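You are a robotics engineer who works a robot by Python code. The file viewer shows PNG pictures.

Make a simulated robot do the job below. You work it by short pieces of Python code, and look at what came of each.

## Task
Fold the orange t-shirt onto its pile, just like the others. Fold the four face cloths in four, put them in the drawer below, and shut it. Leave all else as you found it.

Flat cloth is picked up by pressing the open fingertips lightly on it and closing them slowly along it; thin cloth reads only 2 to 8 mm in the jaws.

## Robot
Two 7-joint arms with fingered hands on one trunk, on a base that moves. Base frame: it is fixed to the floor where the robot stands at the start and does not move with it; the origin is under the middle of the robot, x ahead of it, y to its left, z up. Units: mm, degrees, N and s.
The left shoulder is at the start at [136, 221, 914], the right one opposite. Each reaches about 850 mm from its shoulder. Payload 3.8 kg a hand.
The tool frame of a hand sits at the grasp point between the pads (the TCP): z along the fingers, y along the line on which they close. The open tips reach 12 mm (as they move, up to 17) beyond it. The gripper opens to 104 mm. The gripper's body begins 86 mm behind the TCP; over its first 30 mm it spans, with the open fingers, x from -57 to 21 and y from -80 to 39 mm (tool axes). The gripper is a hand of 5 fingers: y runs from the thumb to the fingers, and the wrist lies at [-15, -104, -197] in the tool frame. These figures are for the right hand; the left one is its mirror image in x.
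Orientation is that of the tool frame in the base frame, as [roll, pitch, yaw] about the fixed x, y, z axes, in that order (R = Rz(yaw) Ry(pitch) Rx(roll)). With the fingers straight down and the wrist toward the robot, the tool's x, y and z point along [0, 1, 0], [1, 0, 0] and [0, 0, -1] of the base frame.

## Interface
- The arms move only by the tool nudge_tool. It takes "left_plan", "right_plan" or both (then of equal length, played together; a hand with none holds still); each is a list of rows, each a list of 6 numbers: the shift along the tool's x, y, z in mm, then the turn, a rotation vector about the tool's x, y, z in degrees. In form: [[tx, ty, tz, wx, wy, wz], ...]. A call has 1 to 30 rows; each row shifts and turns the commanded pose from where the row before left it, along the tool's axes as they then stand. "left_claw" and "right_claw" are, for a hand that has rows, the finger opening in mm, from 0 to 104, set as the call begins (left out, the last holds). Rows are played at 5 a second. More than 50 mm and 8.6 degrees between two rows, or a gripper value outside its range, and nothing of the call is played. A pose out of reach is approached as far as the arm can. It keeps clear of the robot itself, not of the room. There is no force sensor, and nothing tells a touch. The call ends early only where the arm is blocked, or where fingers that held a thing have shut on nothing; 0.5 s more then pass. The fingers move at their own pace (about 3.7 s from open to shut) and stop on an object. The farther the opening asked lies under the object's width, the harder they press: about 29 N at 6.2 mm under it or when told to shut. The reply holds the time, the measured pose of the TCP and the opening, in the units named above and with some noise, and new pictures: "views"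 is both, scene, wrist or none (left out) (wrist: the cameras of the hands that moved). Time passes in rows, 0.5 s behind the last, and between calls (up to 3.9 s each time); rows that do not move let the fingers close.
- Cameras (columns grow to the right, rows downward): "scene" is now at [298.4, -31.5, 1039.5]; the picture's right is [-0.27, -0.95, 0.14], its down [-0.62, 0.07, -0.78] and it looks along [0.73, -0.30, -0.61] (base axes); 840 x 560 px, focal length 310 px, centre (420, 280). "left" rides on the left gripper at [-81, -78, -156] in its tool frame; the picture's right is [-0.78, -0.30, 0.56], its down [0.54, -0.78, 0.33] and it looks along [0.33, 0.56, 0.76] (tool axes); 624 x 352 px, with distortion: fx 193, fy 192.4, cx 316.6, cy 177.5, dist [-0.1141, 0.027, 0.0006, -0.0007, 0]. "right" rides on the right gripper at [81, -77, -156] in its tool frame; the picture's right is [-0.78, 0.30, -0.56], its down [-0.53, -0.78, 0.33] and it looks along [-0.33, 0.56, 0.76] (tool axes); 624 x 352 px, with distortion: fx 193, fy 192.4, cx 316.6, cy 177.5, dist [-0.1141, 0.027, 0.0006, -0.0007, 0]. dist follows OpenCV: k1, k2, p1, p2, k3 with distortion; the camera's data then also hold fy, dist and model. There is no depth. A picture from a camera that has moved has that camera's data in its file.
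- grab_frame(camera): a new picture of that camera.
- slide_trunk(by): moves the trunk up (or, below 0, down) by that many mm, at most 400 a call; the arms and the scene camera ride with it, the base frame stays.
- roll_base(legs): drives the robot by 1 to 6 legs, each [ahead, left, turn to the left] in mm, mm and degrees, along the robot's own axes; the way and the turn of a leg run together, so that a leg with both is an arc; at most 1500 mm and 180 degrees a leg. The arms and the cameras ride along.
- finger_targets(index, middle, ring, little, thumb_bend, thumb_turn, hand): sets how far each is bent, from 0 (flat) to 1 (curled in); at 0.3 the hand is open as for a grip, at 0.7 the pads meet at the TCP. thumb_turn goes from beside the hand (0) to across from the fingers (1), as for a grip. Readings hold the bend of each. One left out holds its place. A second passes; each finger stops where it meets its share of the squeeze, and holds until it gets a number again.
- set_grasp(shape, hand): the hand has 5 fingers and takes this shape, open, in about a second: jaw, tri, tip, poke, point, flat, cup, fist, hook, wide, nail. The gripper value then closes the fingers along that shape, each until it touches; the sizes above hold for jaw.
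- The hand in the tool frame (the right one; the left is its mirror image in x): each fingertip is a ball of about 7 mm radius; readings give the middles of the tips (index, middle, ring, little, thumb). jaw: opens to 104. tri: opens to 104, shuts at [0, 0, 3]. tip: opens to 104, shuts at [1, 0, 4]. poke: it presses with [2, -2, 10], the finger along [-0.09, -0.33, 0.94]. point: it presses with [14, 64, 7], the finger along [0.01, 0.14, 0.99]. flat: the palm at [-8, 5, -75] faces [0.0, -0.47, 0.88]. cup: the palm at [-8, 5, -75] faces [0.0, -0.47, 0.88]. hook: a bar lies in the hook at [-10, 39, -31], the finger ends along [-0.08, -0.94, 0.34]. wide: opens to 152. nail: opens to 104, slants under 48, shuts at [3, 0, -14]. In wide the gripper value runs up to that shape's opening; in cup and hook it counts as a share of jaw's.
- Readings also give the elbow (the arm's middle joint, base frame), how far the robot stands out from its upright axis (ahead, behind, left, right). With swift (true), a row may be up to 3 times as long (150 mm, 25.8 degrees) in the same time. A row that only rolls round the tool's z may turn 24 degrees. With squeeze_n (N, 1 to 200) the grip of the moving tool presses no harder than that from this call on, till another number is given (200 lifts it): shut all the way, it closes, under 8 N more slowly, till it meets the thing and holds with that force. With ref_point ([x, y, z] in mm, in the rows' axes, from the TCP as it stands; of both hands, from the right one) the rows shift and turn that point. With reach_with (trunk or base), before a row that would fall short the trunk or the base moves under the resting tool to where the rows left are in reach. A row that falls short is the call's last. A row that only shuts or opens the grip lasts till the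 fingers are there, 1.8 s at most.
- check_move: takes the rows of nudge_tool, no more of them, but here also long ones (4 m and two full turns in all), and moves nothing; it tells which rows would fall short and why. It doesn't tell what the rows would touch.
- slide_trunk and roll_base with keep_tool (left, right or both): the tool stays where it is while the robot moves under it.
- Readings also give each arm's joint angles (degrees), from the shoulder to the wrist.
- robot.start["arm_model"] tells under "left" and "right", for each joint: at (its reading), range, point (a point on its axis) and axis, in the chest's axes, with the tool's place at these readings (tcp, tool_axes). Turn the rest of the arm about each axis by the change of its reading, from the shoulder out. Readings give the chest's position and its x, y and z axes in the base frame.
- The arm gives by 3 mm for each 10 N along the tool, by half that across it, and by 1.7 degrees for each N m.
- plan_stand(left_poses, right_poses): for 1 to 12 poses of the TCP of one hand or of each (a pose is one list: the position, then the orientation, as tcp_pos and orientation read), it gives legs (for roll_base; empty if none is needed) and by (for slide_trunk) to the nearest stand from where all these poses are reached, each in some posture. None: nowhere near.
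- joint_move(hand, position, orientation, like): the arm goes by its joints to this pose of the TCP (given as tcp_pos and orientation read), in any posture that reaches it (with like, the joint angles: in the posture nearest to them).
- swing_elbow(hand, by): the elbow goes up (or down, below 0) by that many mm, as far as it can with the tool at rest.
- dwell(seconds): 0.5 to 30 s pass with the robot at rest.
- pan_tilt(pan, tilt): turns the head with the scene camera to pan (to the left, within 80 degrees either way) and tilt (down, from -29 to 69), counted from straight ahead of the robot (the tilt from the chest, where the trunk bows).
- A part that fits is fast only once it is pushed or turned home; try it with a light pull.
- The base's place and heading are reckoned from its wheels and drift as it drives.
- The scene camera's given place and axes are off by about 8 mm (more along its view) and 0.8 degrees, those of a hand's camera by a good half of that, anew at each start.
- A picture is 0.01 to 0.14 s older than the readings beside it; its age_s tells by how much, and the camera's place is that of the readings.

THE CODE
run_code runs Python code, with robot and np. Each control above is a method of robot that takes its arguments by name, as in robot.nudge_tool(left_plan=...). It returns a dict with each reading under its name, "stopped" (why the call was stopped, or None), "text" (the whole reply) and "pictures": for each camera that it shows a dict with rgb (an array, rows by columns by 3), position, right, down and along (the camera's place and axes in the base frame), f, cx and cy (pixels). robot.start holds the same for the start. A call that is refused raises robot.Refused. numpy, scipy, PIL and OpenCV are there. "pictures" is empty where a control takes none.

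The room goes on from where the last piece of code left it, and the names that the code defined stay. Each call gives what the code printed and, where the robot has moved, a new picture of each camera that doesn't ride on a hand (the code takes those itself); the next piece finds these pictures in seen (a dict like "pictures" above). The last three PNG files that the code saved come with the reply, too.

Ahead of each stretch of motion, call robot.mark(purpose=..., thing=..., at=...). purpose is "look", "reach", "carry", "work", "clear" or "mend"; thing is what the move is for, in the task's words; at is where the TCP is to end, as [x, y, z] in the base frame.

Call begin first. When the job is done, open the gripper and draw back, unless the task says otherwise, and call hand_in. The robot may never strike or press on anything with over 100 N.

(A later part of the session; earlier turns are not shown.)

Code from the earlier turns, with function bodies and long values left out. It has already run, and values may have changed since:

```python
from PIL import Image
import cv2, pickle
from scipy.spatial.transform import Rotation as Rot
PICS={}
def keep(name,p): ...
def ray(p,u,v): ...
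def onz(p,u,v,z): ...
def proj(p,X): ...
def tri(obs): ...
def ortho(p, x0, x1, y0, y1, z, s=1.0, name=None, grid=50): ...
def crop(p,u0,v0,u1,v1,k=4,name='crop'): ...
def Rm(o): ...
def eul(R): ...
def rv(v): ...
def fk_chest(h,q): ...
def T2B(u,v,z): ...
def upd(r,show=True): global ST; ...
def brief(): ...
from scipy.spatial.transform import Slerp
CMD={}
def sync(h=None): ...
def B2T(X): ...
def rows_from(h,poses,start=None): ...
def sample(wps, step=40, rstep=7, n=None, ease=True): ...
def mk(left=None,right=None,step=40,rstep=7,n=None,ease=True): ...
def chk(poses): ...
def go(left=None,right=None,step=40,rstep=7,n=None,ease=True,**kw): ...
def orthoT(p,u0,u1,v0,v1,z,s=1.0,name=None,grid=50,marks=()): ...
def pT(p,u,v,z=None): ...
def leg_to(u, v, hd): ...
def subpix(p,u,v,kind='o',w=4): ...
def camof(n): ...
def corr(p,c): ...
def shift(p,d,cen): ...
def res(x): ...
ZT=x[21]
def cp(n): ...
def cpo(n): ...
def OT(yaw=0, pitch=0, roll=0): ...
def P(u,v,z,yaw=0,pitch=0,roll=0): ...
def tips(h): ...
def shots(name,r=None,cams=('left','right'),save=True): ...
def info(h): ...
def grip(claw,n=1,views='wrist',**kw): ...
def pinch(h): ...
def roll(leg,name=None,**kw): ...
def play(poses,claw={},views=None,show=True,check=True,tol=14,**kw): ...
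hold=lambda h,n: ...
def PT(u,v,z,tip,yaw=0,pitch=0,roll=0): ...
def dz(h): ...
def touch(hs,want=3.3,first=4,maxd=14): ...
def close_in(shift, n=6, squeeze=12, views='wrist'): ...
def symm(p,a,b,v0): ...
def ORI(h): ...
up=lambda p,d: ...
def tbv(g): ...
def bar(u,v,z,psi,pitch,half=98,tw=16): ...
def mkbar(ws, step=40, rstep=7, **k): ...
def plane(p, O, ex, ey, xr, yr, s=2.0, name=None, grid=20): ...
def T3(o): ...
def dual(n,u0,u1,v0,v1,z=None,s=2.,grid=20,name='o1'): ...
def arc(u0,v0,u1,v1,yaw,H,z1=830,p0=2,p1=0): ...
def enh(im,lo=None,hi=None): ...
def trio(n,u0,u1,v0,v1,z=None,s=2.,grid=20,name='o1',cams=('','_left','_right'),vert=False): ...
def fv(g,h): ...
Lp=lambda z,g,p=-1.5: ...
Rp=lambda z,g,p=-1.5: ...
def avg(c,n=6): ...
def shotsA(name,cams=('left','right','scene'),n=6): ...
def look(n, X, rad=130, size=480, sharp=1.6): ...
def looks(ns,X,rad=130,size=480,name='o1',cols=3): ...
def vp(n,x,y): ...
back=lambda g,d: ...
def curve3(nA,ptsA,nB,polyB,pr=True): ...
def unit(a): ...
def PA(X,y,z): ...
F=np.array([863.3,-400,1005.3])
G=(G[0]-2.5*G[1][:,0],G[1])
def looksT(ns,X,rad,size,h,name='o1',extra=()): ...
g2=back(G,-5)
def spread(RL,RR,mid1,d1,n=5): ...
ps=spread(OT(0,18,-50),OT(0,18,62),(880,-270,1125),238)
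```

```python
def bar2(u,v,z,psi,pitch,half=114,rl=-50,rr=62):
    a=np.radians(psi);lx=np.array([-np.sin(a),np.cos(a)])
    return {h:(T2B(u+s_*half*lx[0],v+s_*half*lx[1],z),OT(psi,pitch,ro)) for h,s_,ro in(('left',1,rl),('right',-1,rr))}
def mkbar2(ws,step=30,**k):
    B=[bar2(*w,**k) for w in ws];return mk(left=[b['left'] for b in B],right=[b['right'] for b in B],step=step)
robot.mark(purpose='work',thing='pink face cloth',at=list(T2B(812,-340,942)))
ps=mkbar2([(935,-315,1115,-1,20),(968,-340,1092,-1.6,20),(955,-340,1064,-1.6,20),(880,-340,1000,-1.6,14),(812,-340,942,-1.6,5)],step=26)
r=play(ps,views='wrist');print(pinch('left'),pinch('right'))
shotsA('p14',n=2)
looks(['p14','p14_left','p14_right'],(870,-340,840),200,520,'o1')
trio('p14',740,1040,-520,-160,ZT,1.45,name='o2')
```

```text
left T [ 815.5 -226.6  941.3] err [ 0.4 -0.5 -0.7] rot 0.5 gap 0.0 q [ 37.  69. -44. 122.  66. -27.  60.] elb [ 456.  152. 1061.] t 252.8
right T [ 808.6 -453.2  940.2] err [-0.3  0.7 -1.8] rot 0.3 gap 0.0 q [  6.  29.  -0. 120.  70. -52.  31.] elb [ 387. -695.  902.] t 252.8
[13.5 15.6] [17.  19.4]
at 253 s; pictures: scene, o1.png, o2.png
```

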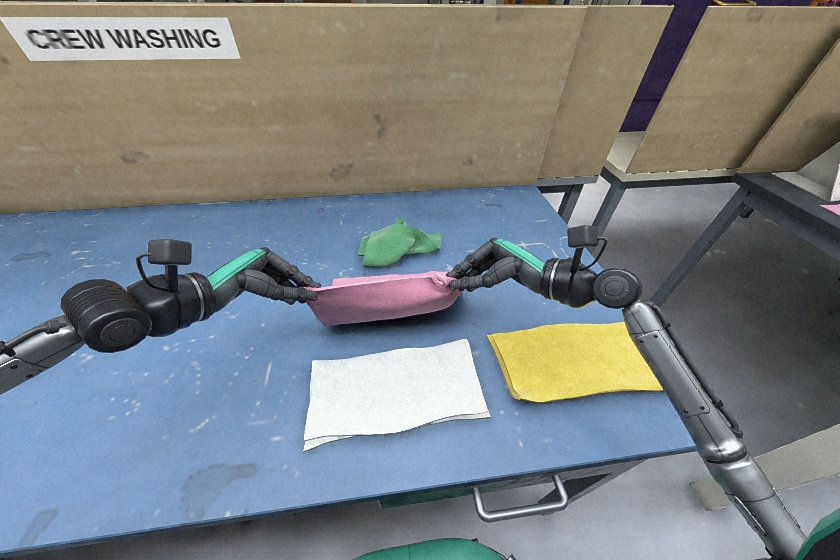

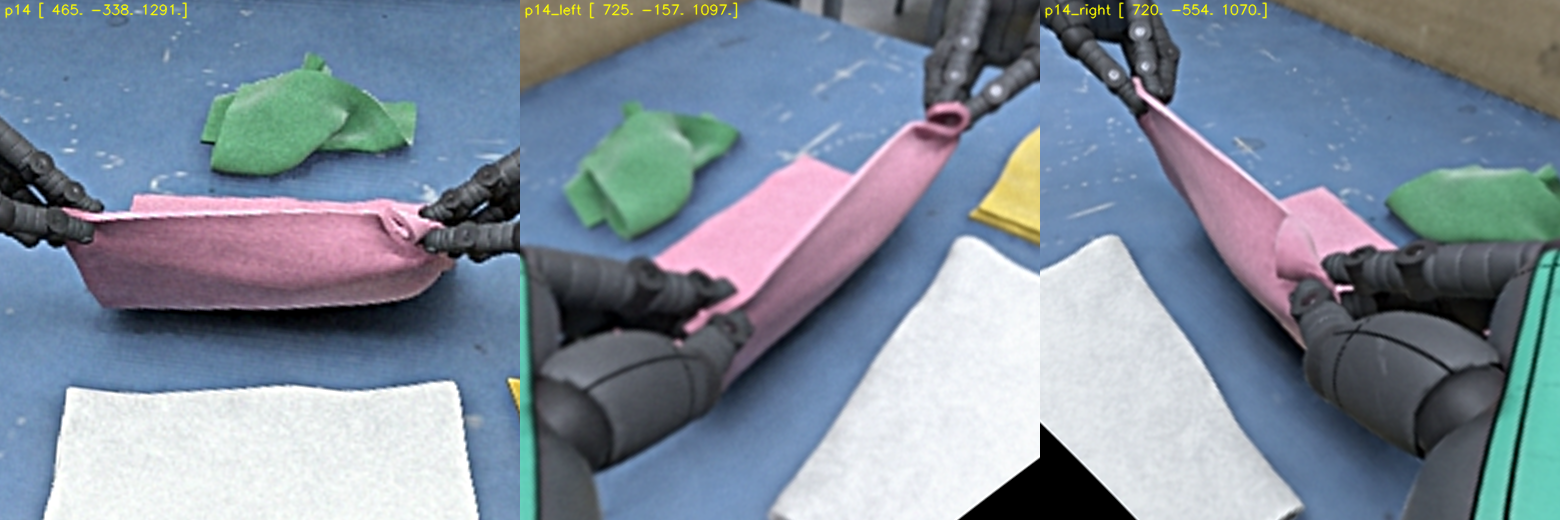

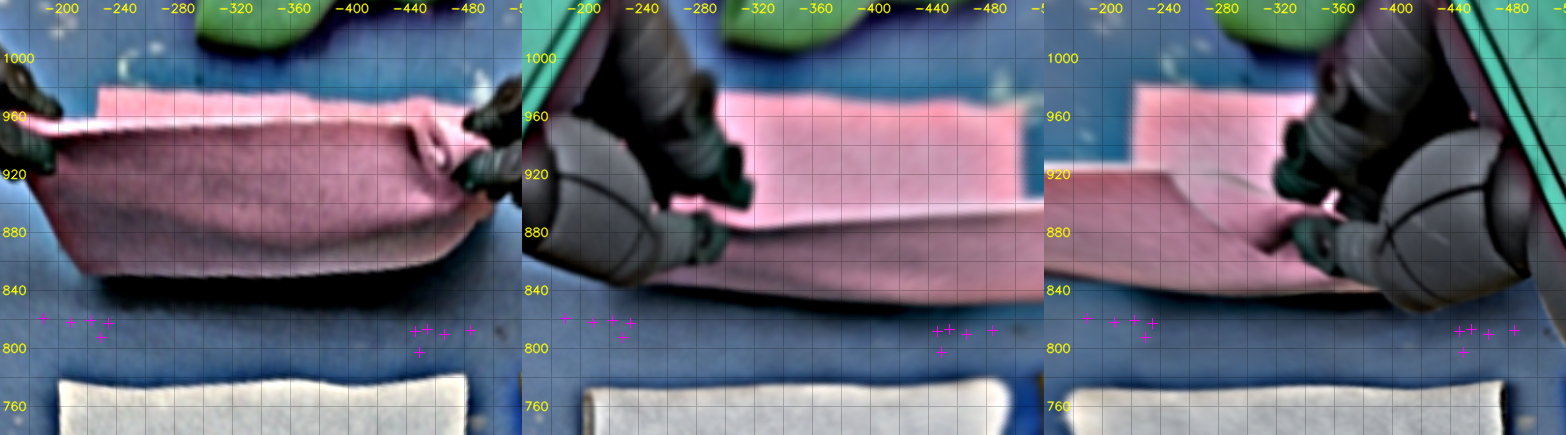

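```python
robot.mark(purpose='work',thing='pink face cloth',at=list(T2B(942,-356,846)))
ps=mkbar2([(835,-345,925,-2,-3),(890,-351,890,-2.3,-16),(940,-355,848,-2.3,-30)],step=22)
r=play(ps,views='wrist');print(pinch('left'),pinch('right'),tips('left')[:,2].round(0),tips('right')[:,2].round(0))
shotsA('p15',n=2)
looks(['p15','p15_left','p15_right'],(900,-360,820),190,520,'o1')
trio('p15',760,1040,-540,-180,ZT+2,1.45,name='o2')
```

```text
left T [ 946.  -241.5  847.3] err [ 1.4 -0.2 -0.7] rot 0.5 gap 0.0 q [ 63.  30. -53.  59.  90. -62.  38.] elb [ 602.   10. 1024.] t 255.3
right T [ 935.3 -468.3  846.2] err [-0.2  0.6 -1.8] rot 0.1 gap 0.0 q [ 43.  22. -16.  65.  71. -71.  38.] elb [ 549. -655.  953.] t 255.3
[15.9 15.8] [17.  19.4] [849. 838. 829. 826. 850.] [848. 833. 826. 817. 851.]
at 255 s; pictures: scene, o1.png, o2.png
```

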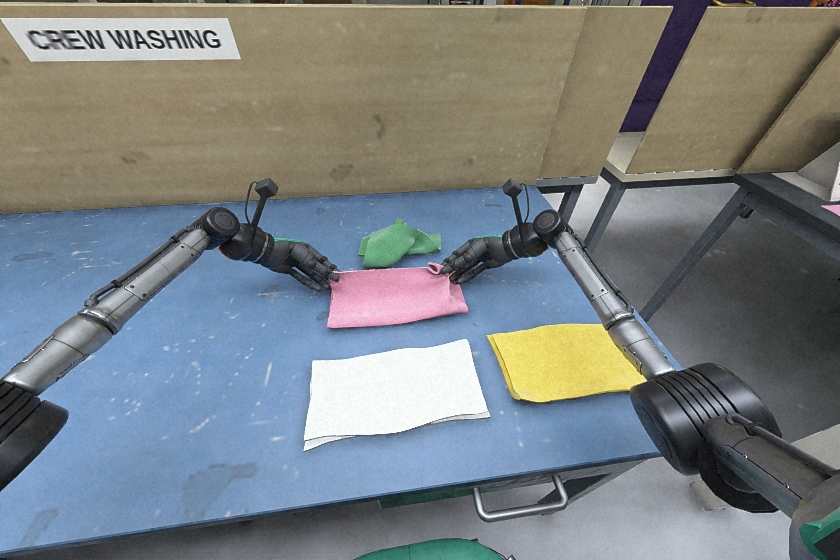

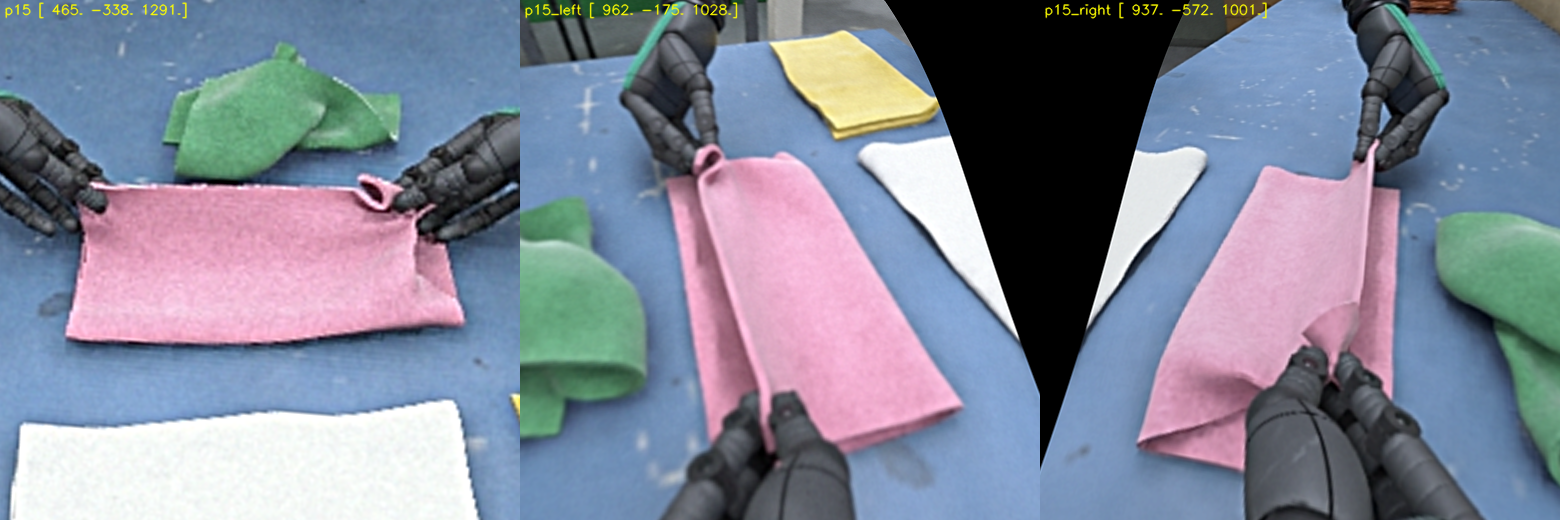

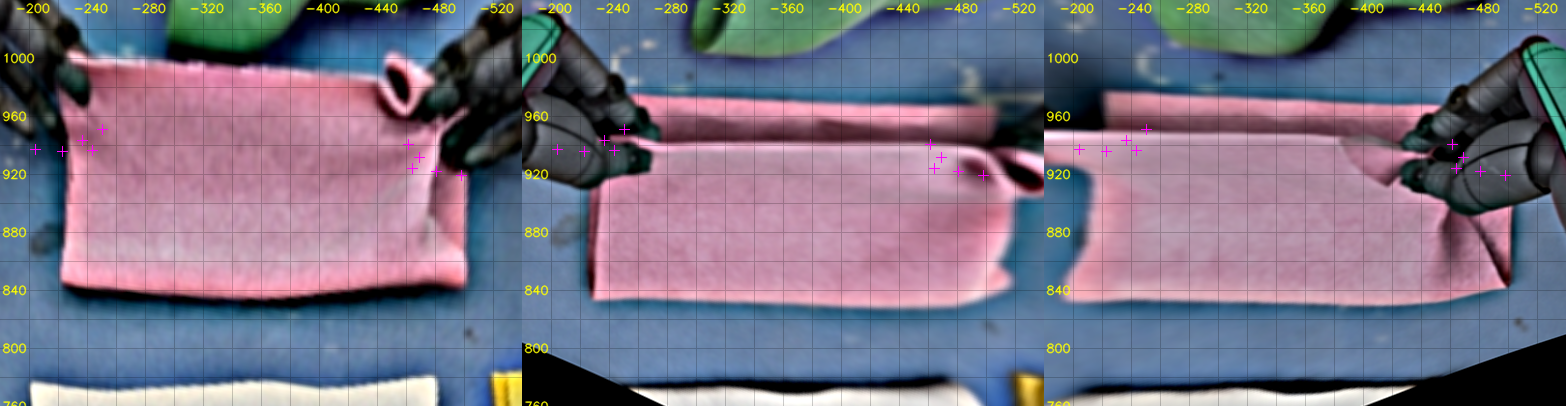

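```python
import inspect
brief()
```

```text
t 255.3 base [358.2, -296.2, 5.6] chest [363.2, -294.8, 1164.0] pitch 7.3 travel [-236.0, 220.0] out [690.0, 340.0, 420.0, 390.0] head [-8.0, 38.0]
  left [966.5, -137.9, 847.3] [-138.4, 41.5, 124.9] gap 0.0 q [63.0, 29.7, -53.2, 58.6, 89.9, -62.5, 38.1] elb [597.1, 75.1, 1024.2]
  right [980.4, -364.5, 846.2] [-129.2, -50.0, 50.7] gap 0.0 q [43.0, 21.5, -15.6, 65.4, 71.4, -71.0, 37.6] elb [616.1, -592.0, 952.9]
at 255 s; pictures: none, as the robot has not moved
```

```python
shotsA('k0')
Image.fromarray(PICS['k0']['rgb']).resize((1260,840),Image.BICUBIC).save('o2.png')
orthoT(cp('k0'),560,1250,-860,-100,ZT,1.4,'o1')
Image.fromarray(np.hstack([cv2.resize(PICS['k0_'+c]['rgb'],None,fx=1.5,fy=1.5,interpolation=cv2.INTER_CUBIC) for c in('left','right')])).save('o3.png')
for h in('left','right'): info(h);print(tips(h),pinch(h))
```

```text
left cmd [ 944.6 -241.1  848. ] err [ 1.4 -0.2 -0.7] rot [-0.5 -0.1 -0.2] gap 0.0 tipz [  4.4   3.    0.2 -12.9   3.6] tipy [ 3.4  2.1 -0.1  1.5 -9.6] abs z [849.2 837.6 828.8 826.1 850.1]
[[ 950.69579185 -250.92494861  849.24115221]
 [ 942.9292204  -236.82780932  837.55179671]
 [ 935.76350967 -223.29408323  828.75061226]
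 [ 936.69935415 -204.400718    826.14773977]
 [ 936.38887531 -243.93024141  850.05736925]] [15.9 15.8]
right cmd [ 935.4 -468.9  848. ] err [-0.2  0.6 -1.8] rot [-0.1  0.1 -0.1] gap 0.0 tipz [  3.8   4.8  -0.5 -11.7   3.8] tipy [  3.2   2.8  -1.3   1.5 -12.2] abs z [848.3 833.4 825.5 816.7 850.6]
[[ 940.48400754 -461.86303981  848.34791727]
 [ 931.09116365 -469.65241463  833.3562488 ]
 [ 921.38945822 -481.31157429  825.52484358]
 [ 918.83322174 -498.4734985   816.65331539]
 [ 923.88615821 -464.52737055  850.58012234]] [17.  19.4]
at 255 s; pictures: o2.png, o1.png, o3.png
```

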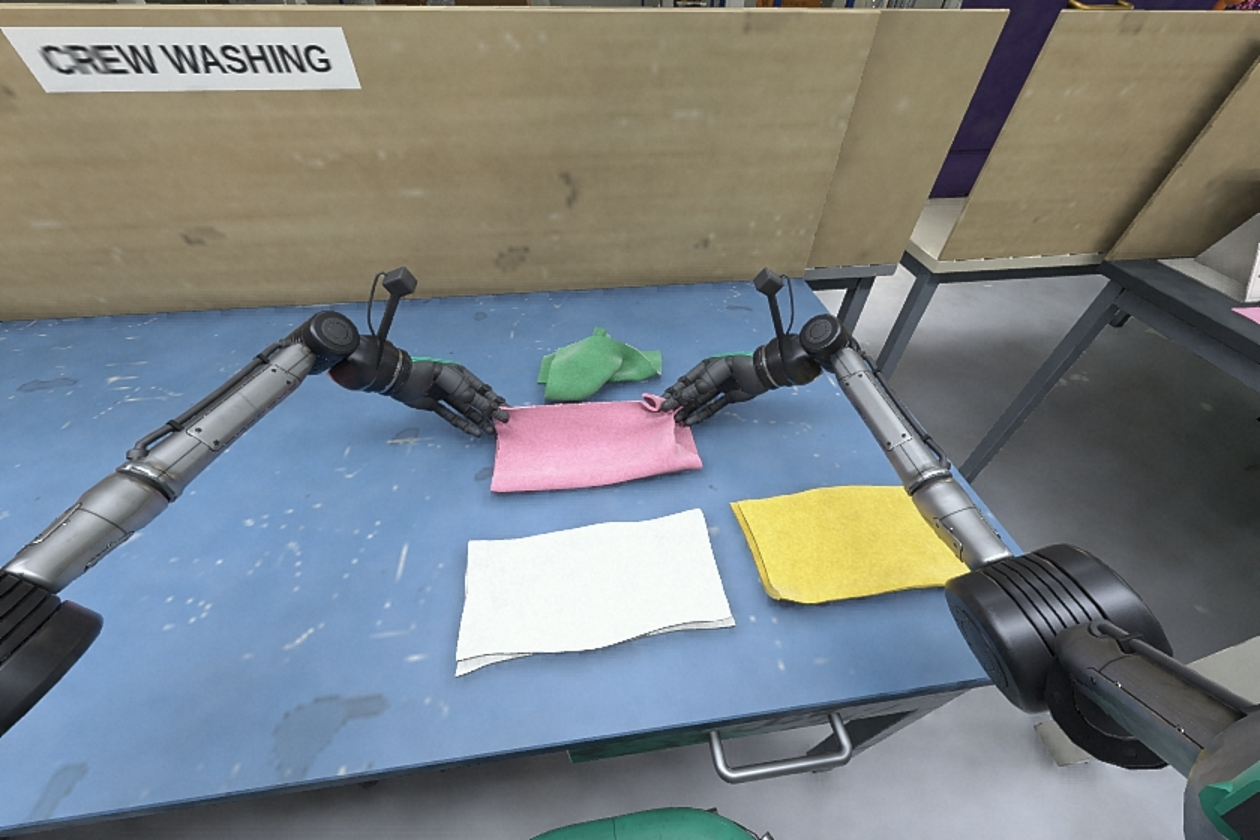

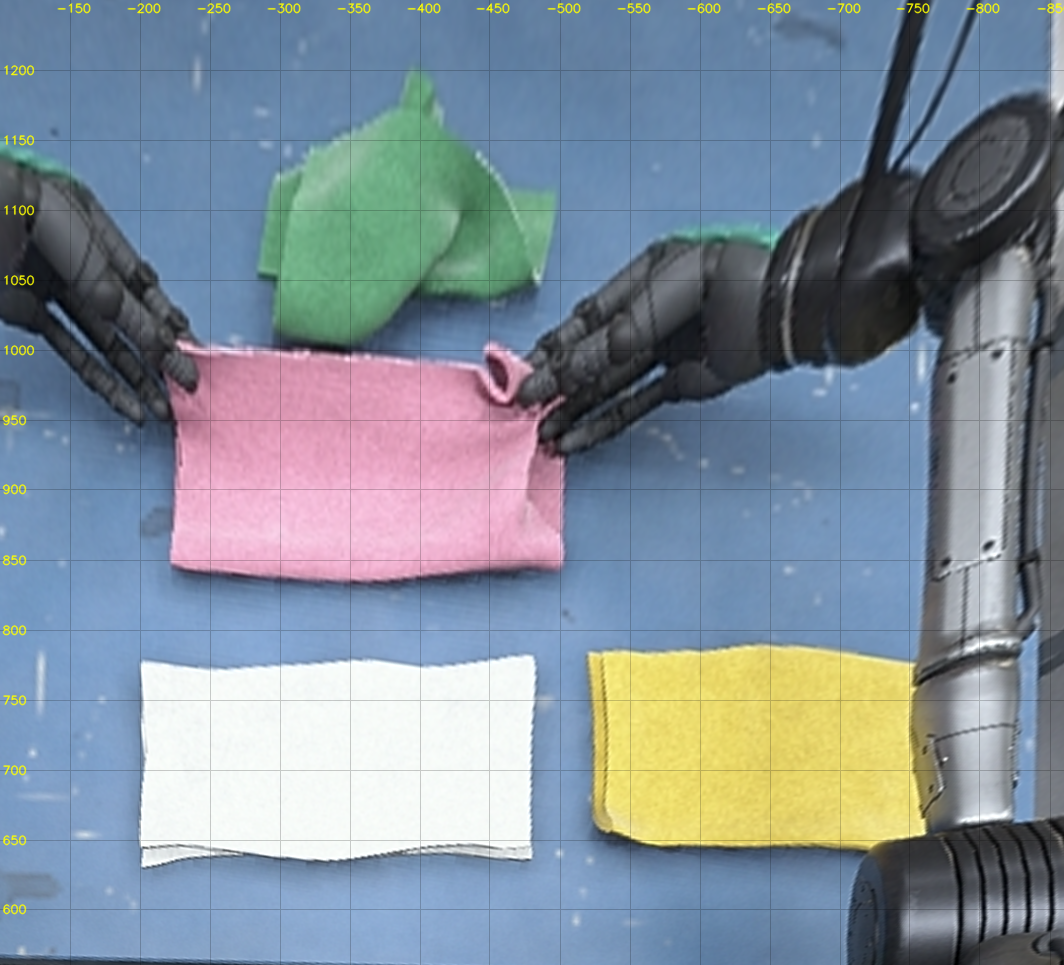

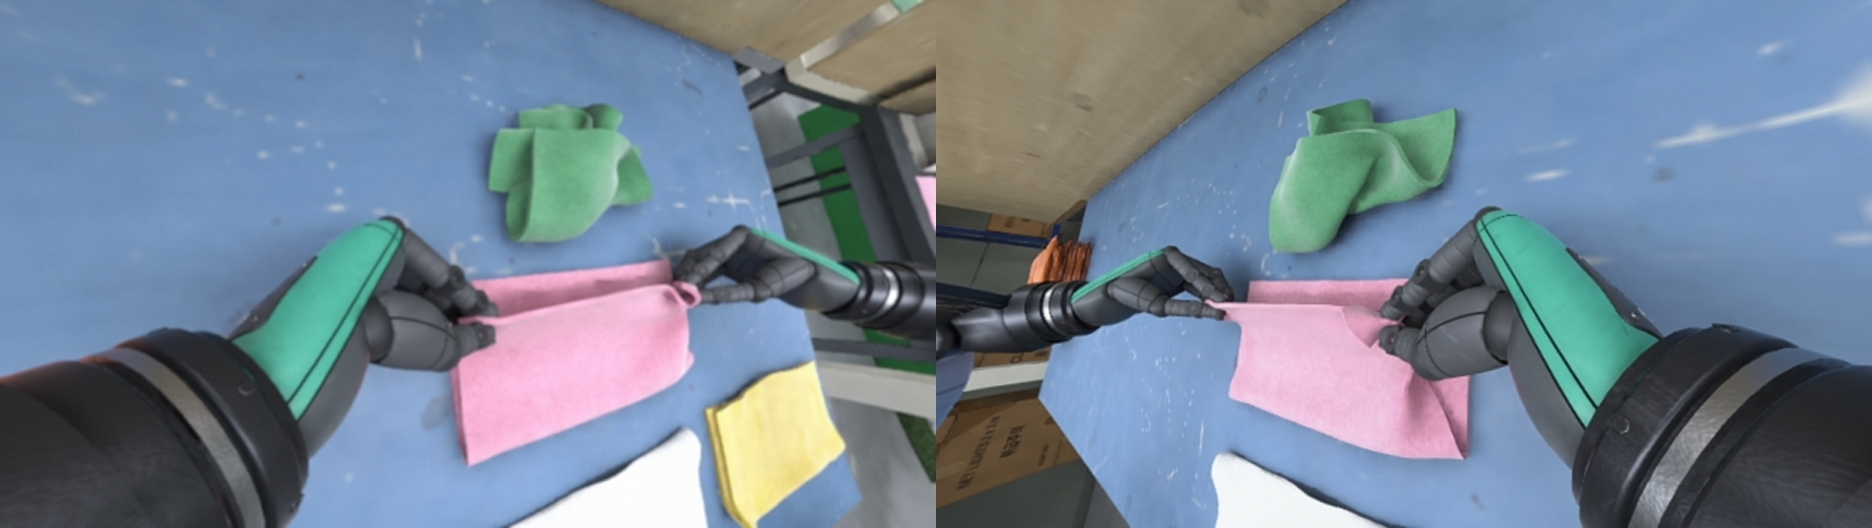

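```python
looks(['k0','k0_left','k0_right'],T2B(920,-465,835),100,600,'o1')
looks(['k0','k0_left','k0_right'],T2B(930,-245,835),100,600,'o2')
```

```text
at 255 s; pictures: o1.png, o2.png
```

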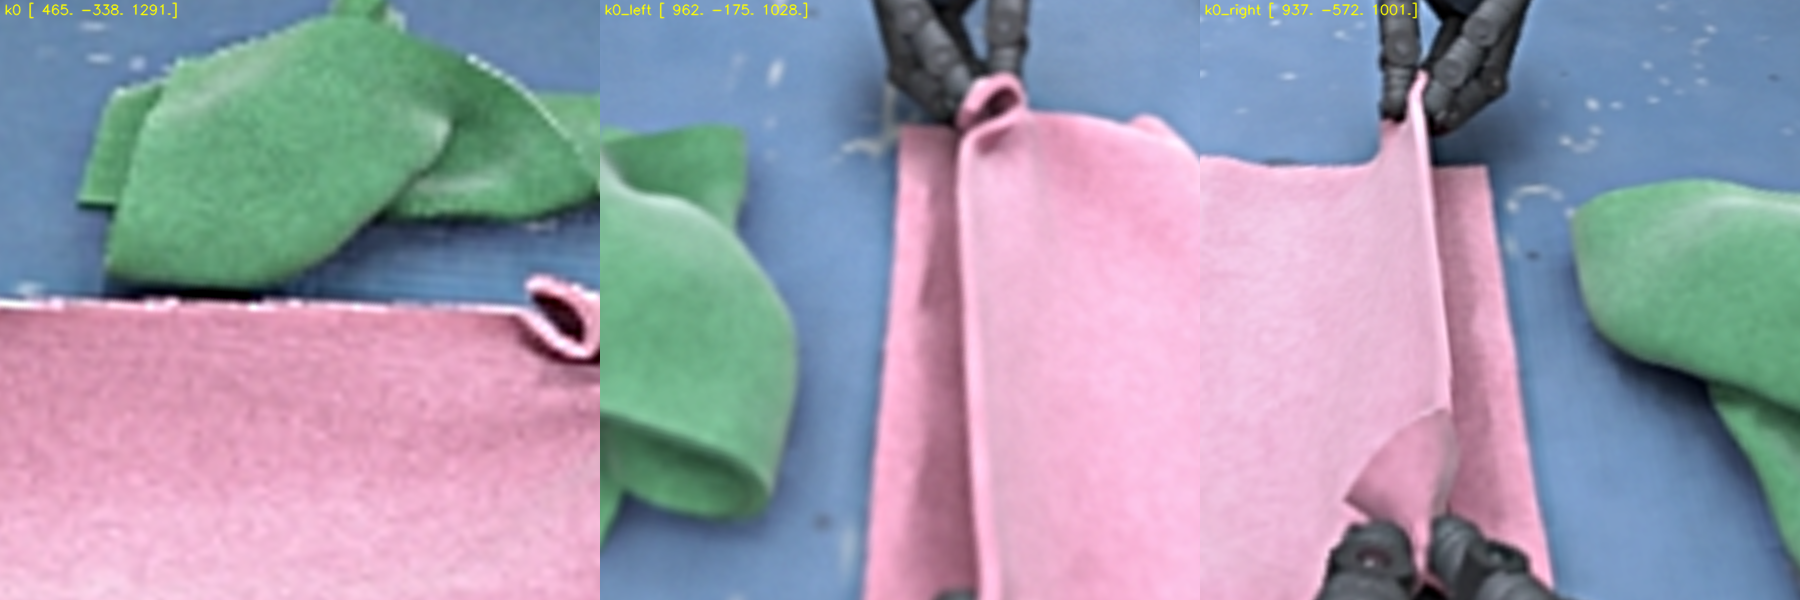

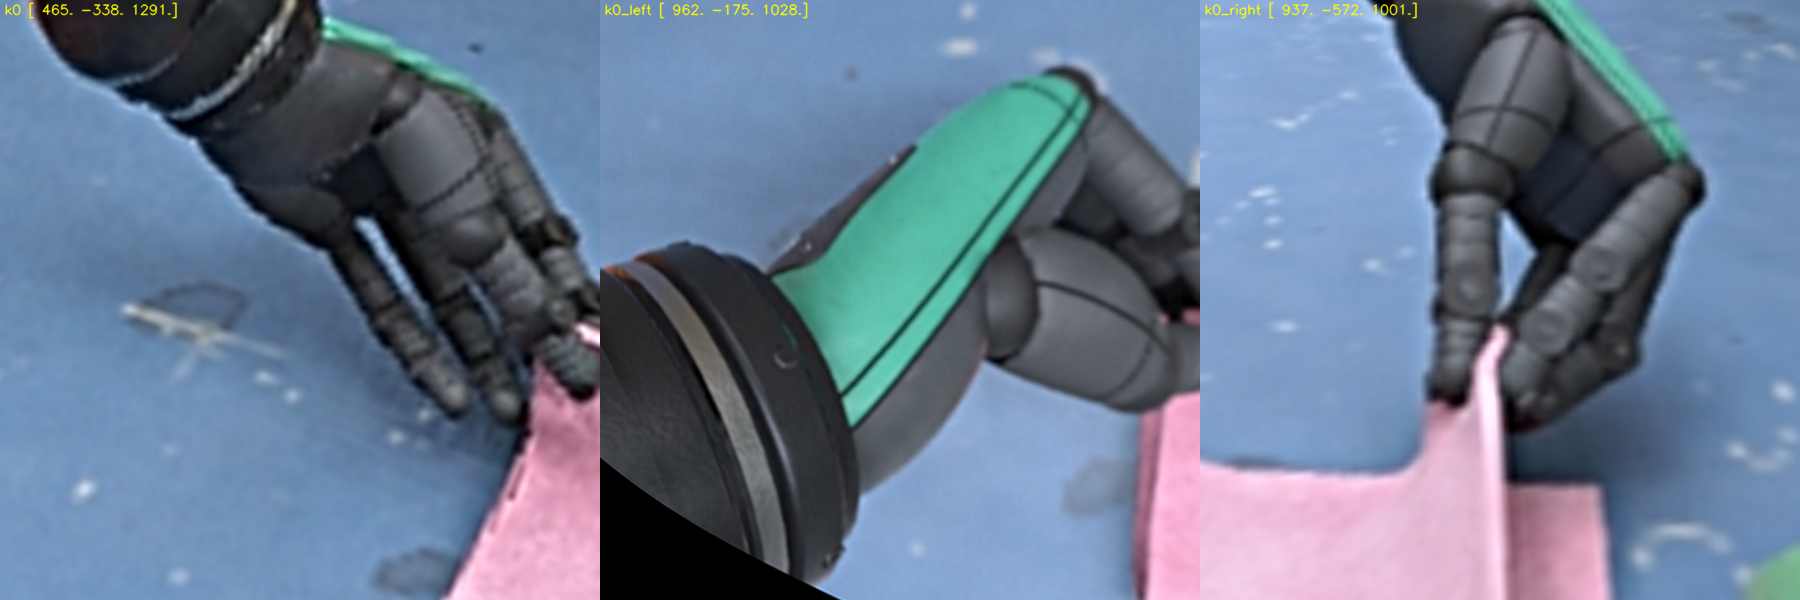

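```python
L0=P(952,-241,846,-2.3,-30,-50);R0=P(943,-470,848,-2.3,-30,62)
def sh(g,d): return (g[0]+g[1]@np.array(d,float),g[1])
robot.mark(purpose='work',thing='pink face cloth',at=list(R0[0]))
r=go(left=[L0],right=[R0],n=2,show=False)
robot.mark(purpose='clear',thing='pink face cloth',at=list(sh(R0,[0,-16,-75])[0]))
psL=[sh(L0,[0,-8*min(1,(i+1)/4),0]) for i in range(6)]
psR=[sh(R0,[0,-16*(i+1)/6,0]) for i in range(6)]
for k in (.08,.22,.42,.65,.87,1):
    psL.append(sh(L0,[0,-8,-70*k]));psR.append(sh(R0,[0,-16,-75*k]))
r=play({'left':psL,'right':psR},claw={'left':26,'right':38})
shotsA('k1')
orthoT(cp('k1'),780,1220,-620,-140,ZT,2.2,'o1')
Image.fromarray(np.hstack([cv2.resize(PICS['k1_'+c]['rgb'],None,fx=1.5,fy=1.5,interpolation=cv2.INTER_CUBIC) for c in('left','right')])).save('o3.png')
```

```text
left T [ 970.6 -187.6  888.4] err [ 0.9  0.5 -0.6] rot 0.3 gap 26.3 q [ 69.  30. -50.  48.  92. -70.  31.] elb [ 616.    9. 1051.] t 259.4
right T [ 943.9 -536.1  885.1] err [-0.2  0.2 -1.4] rot 0.3 gap 39.1 q [ 48.  26. -12.  61.  75. -78.  34.] elb [ 559. -680.  978.] t 259.4
at 259 s; pictures: scene, o1.png, o3.png
```

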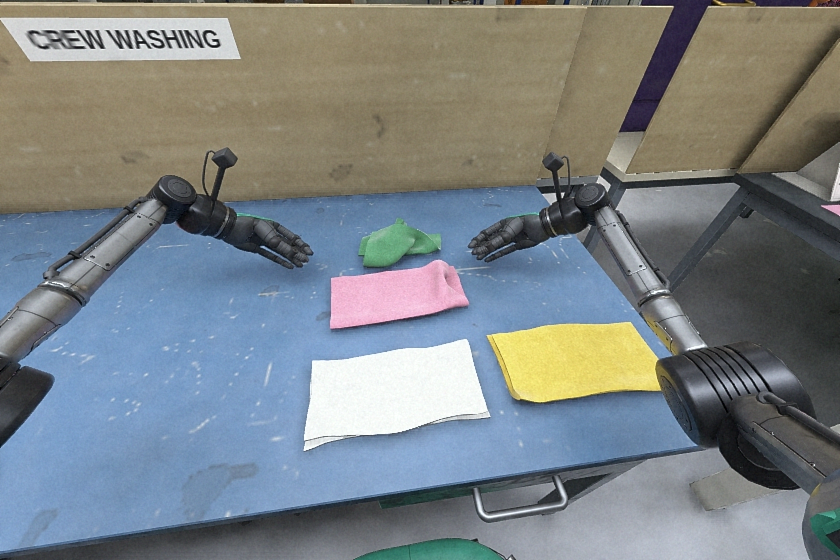

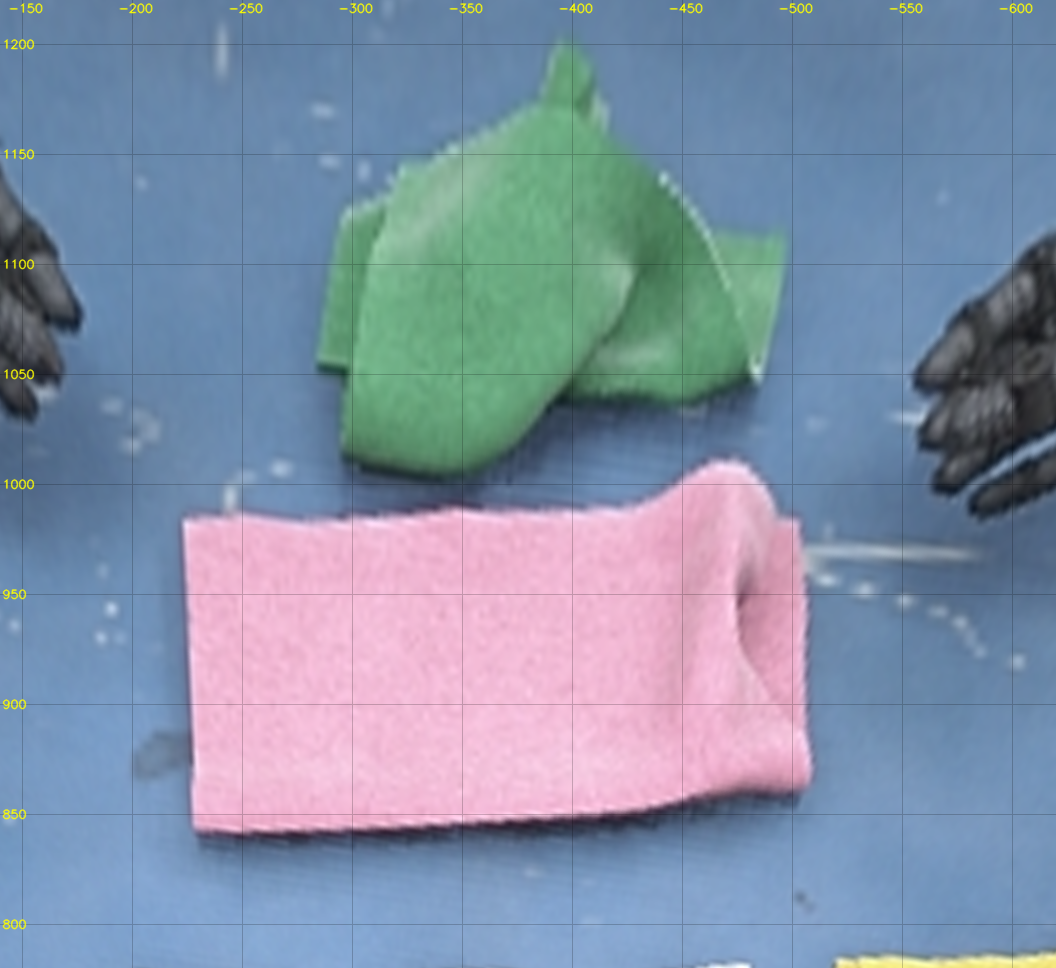

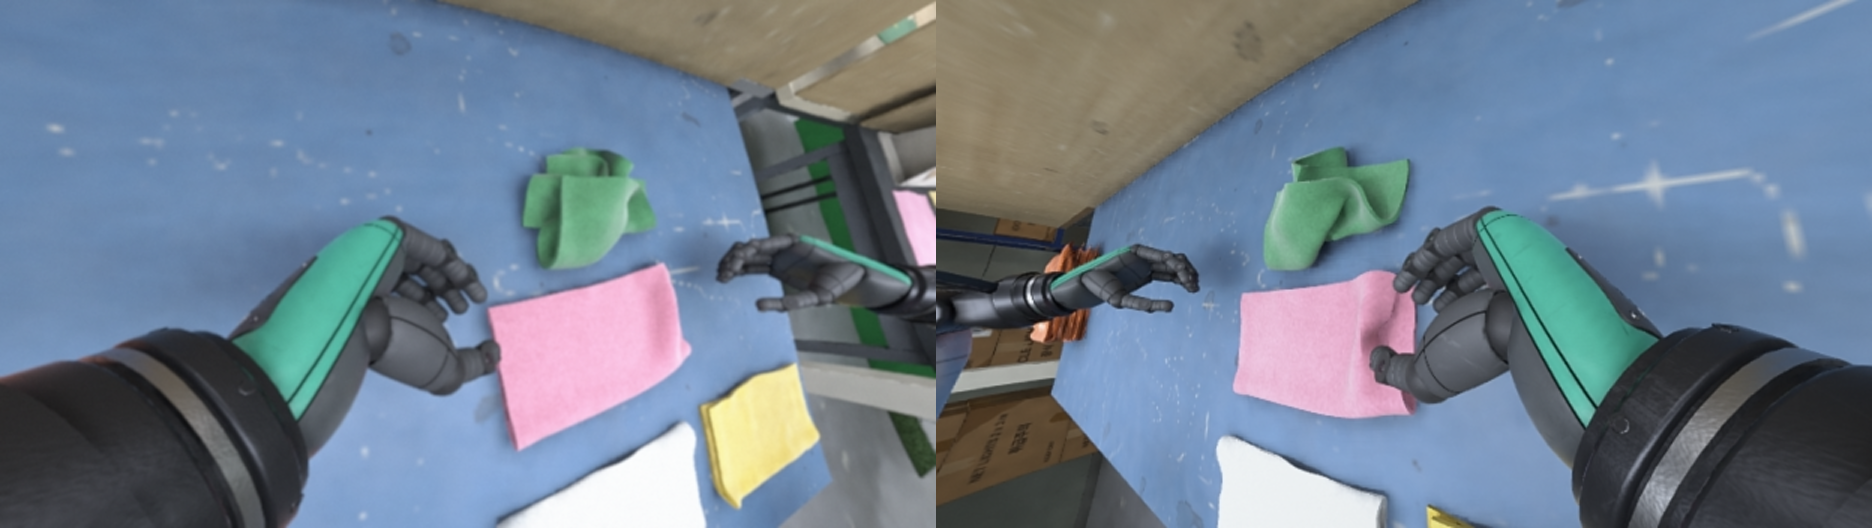

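```python
looks(['k1','k1_left','k1_right'],[930,-470,815],100,600,'o1')
```

```text
at 259 s; pictures: o1.png
```

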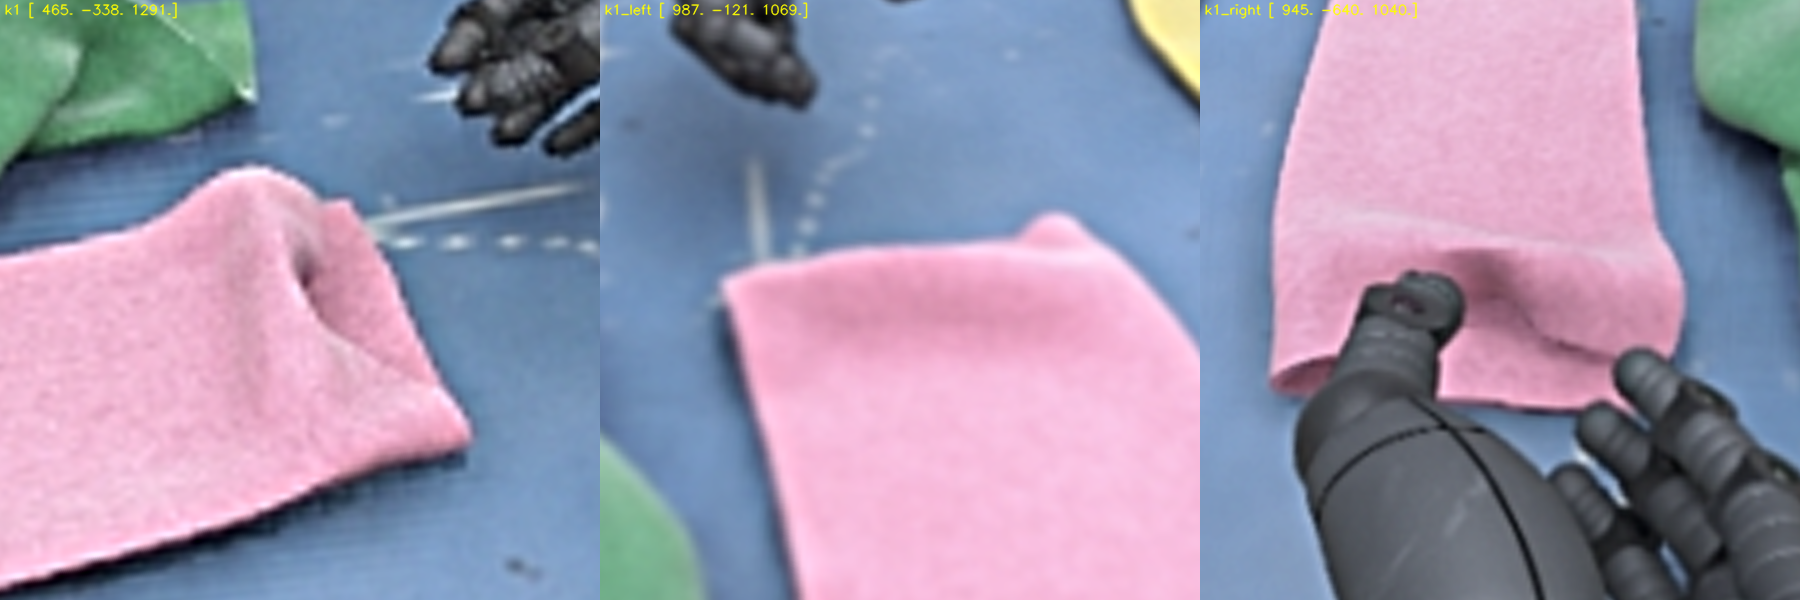

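```python
looks(['k1','k1_left','k1_right','k0','k0_left','k0_right'],[1085,-385,820],135,620,'o1')
```

```text
at 259 s; pictures: o1.png
```

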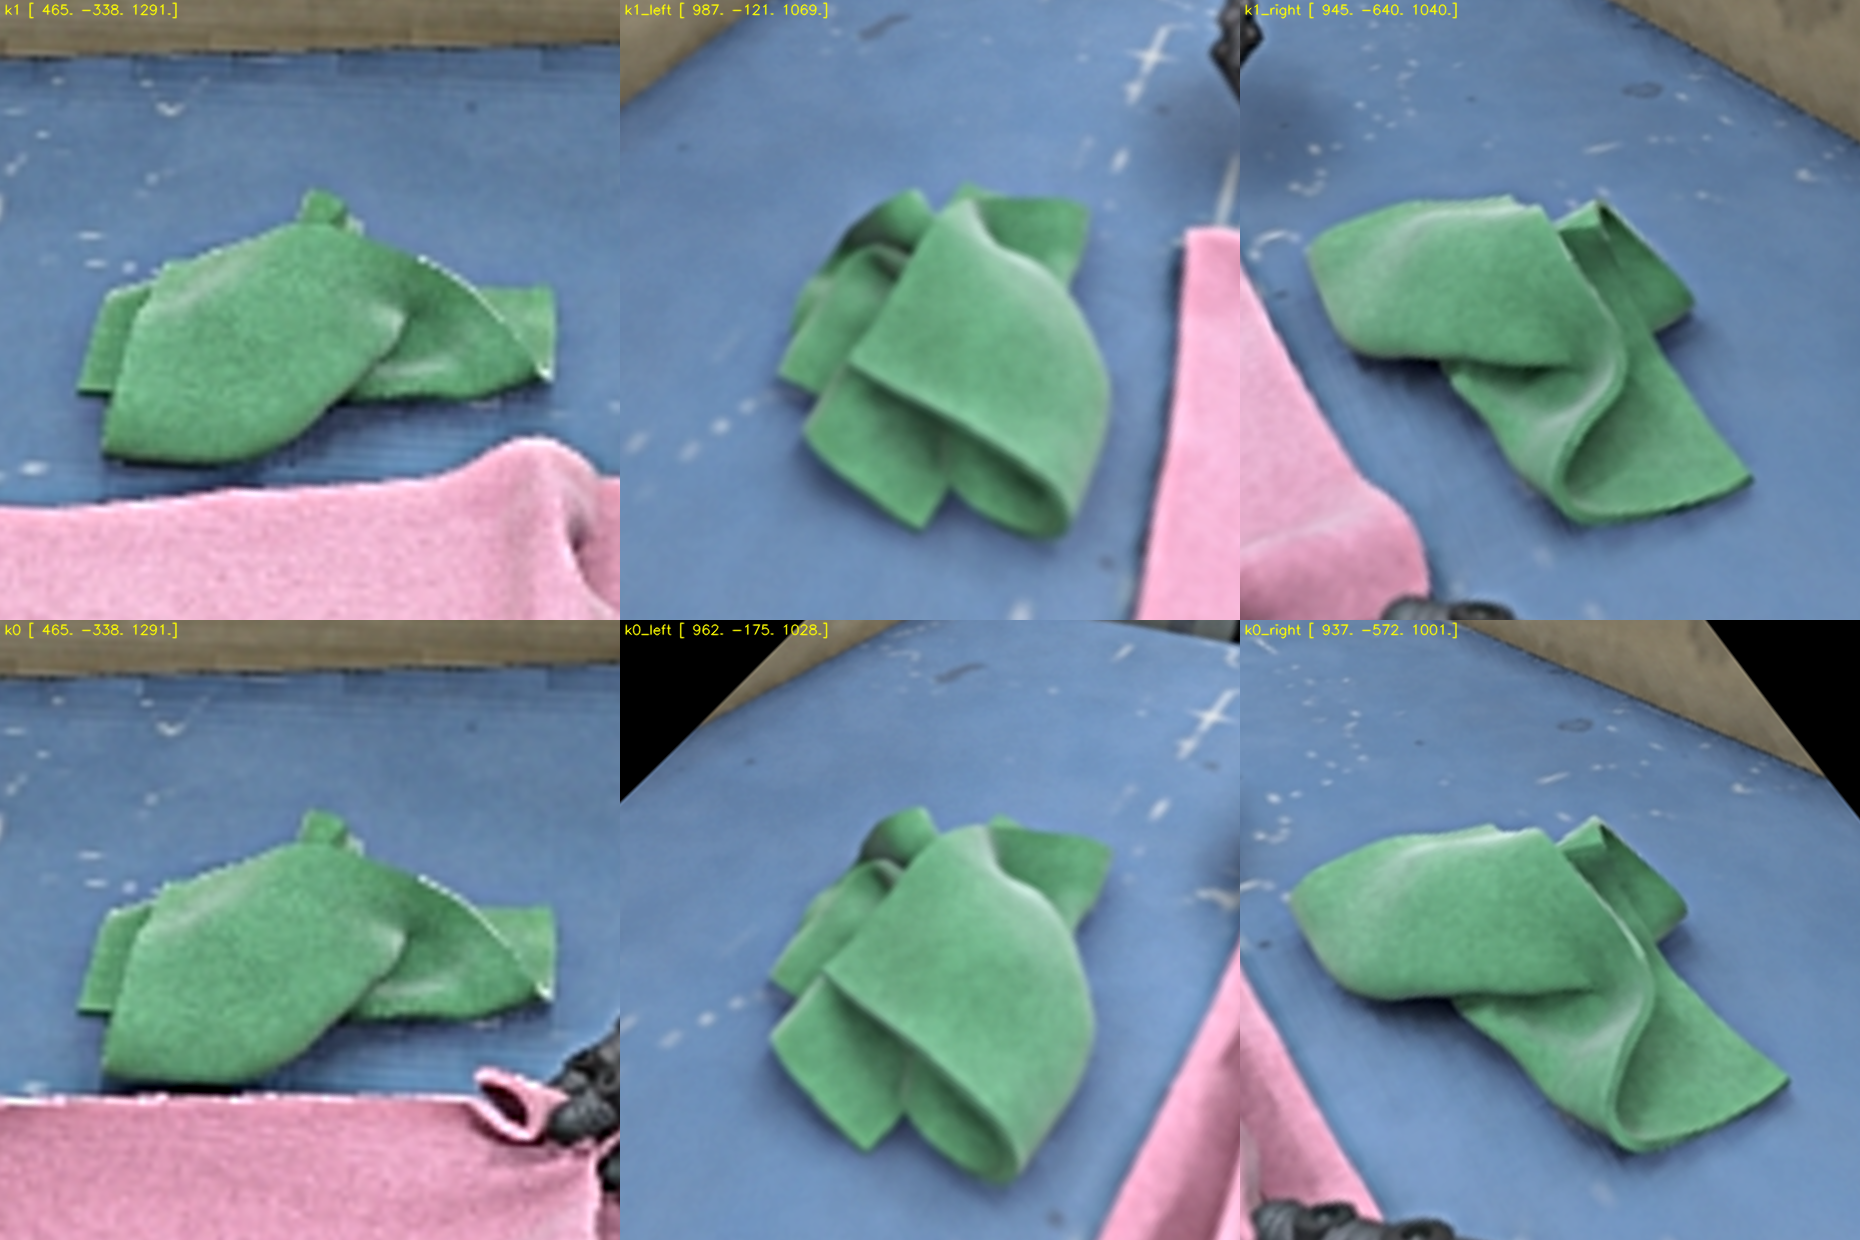

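```python
looks(['k1','k1_left','k1_right','k0','k0_left','k0_right'],[1105,-330,835],70,620,'o1')
```

```text
at 259 s; pictures: o1.png
```

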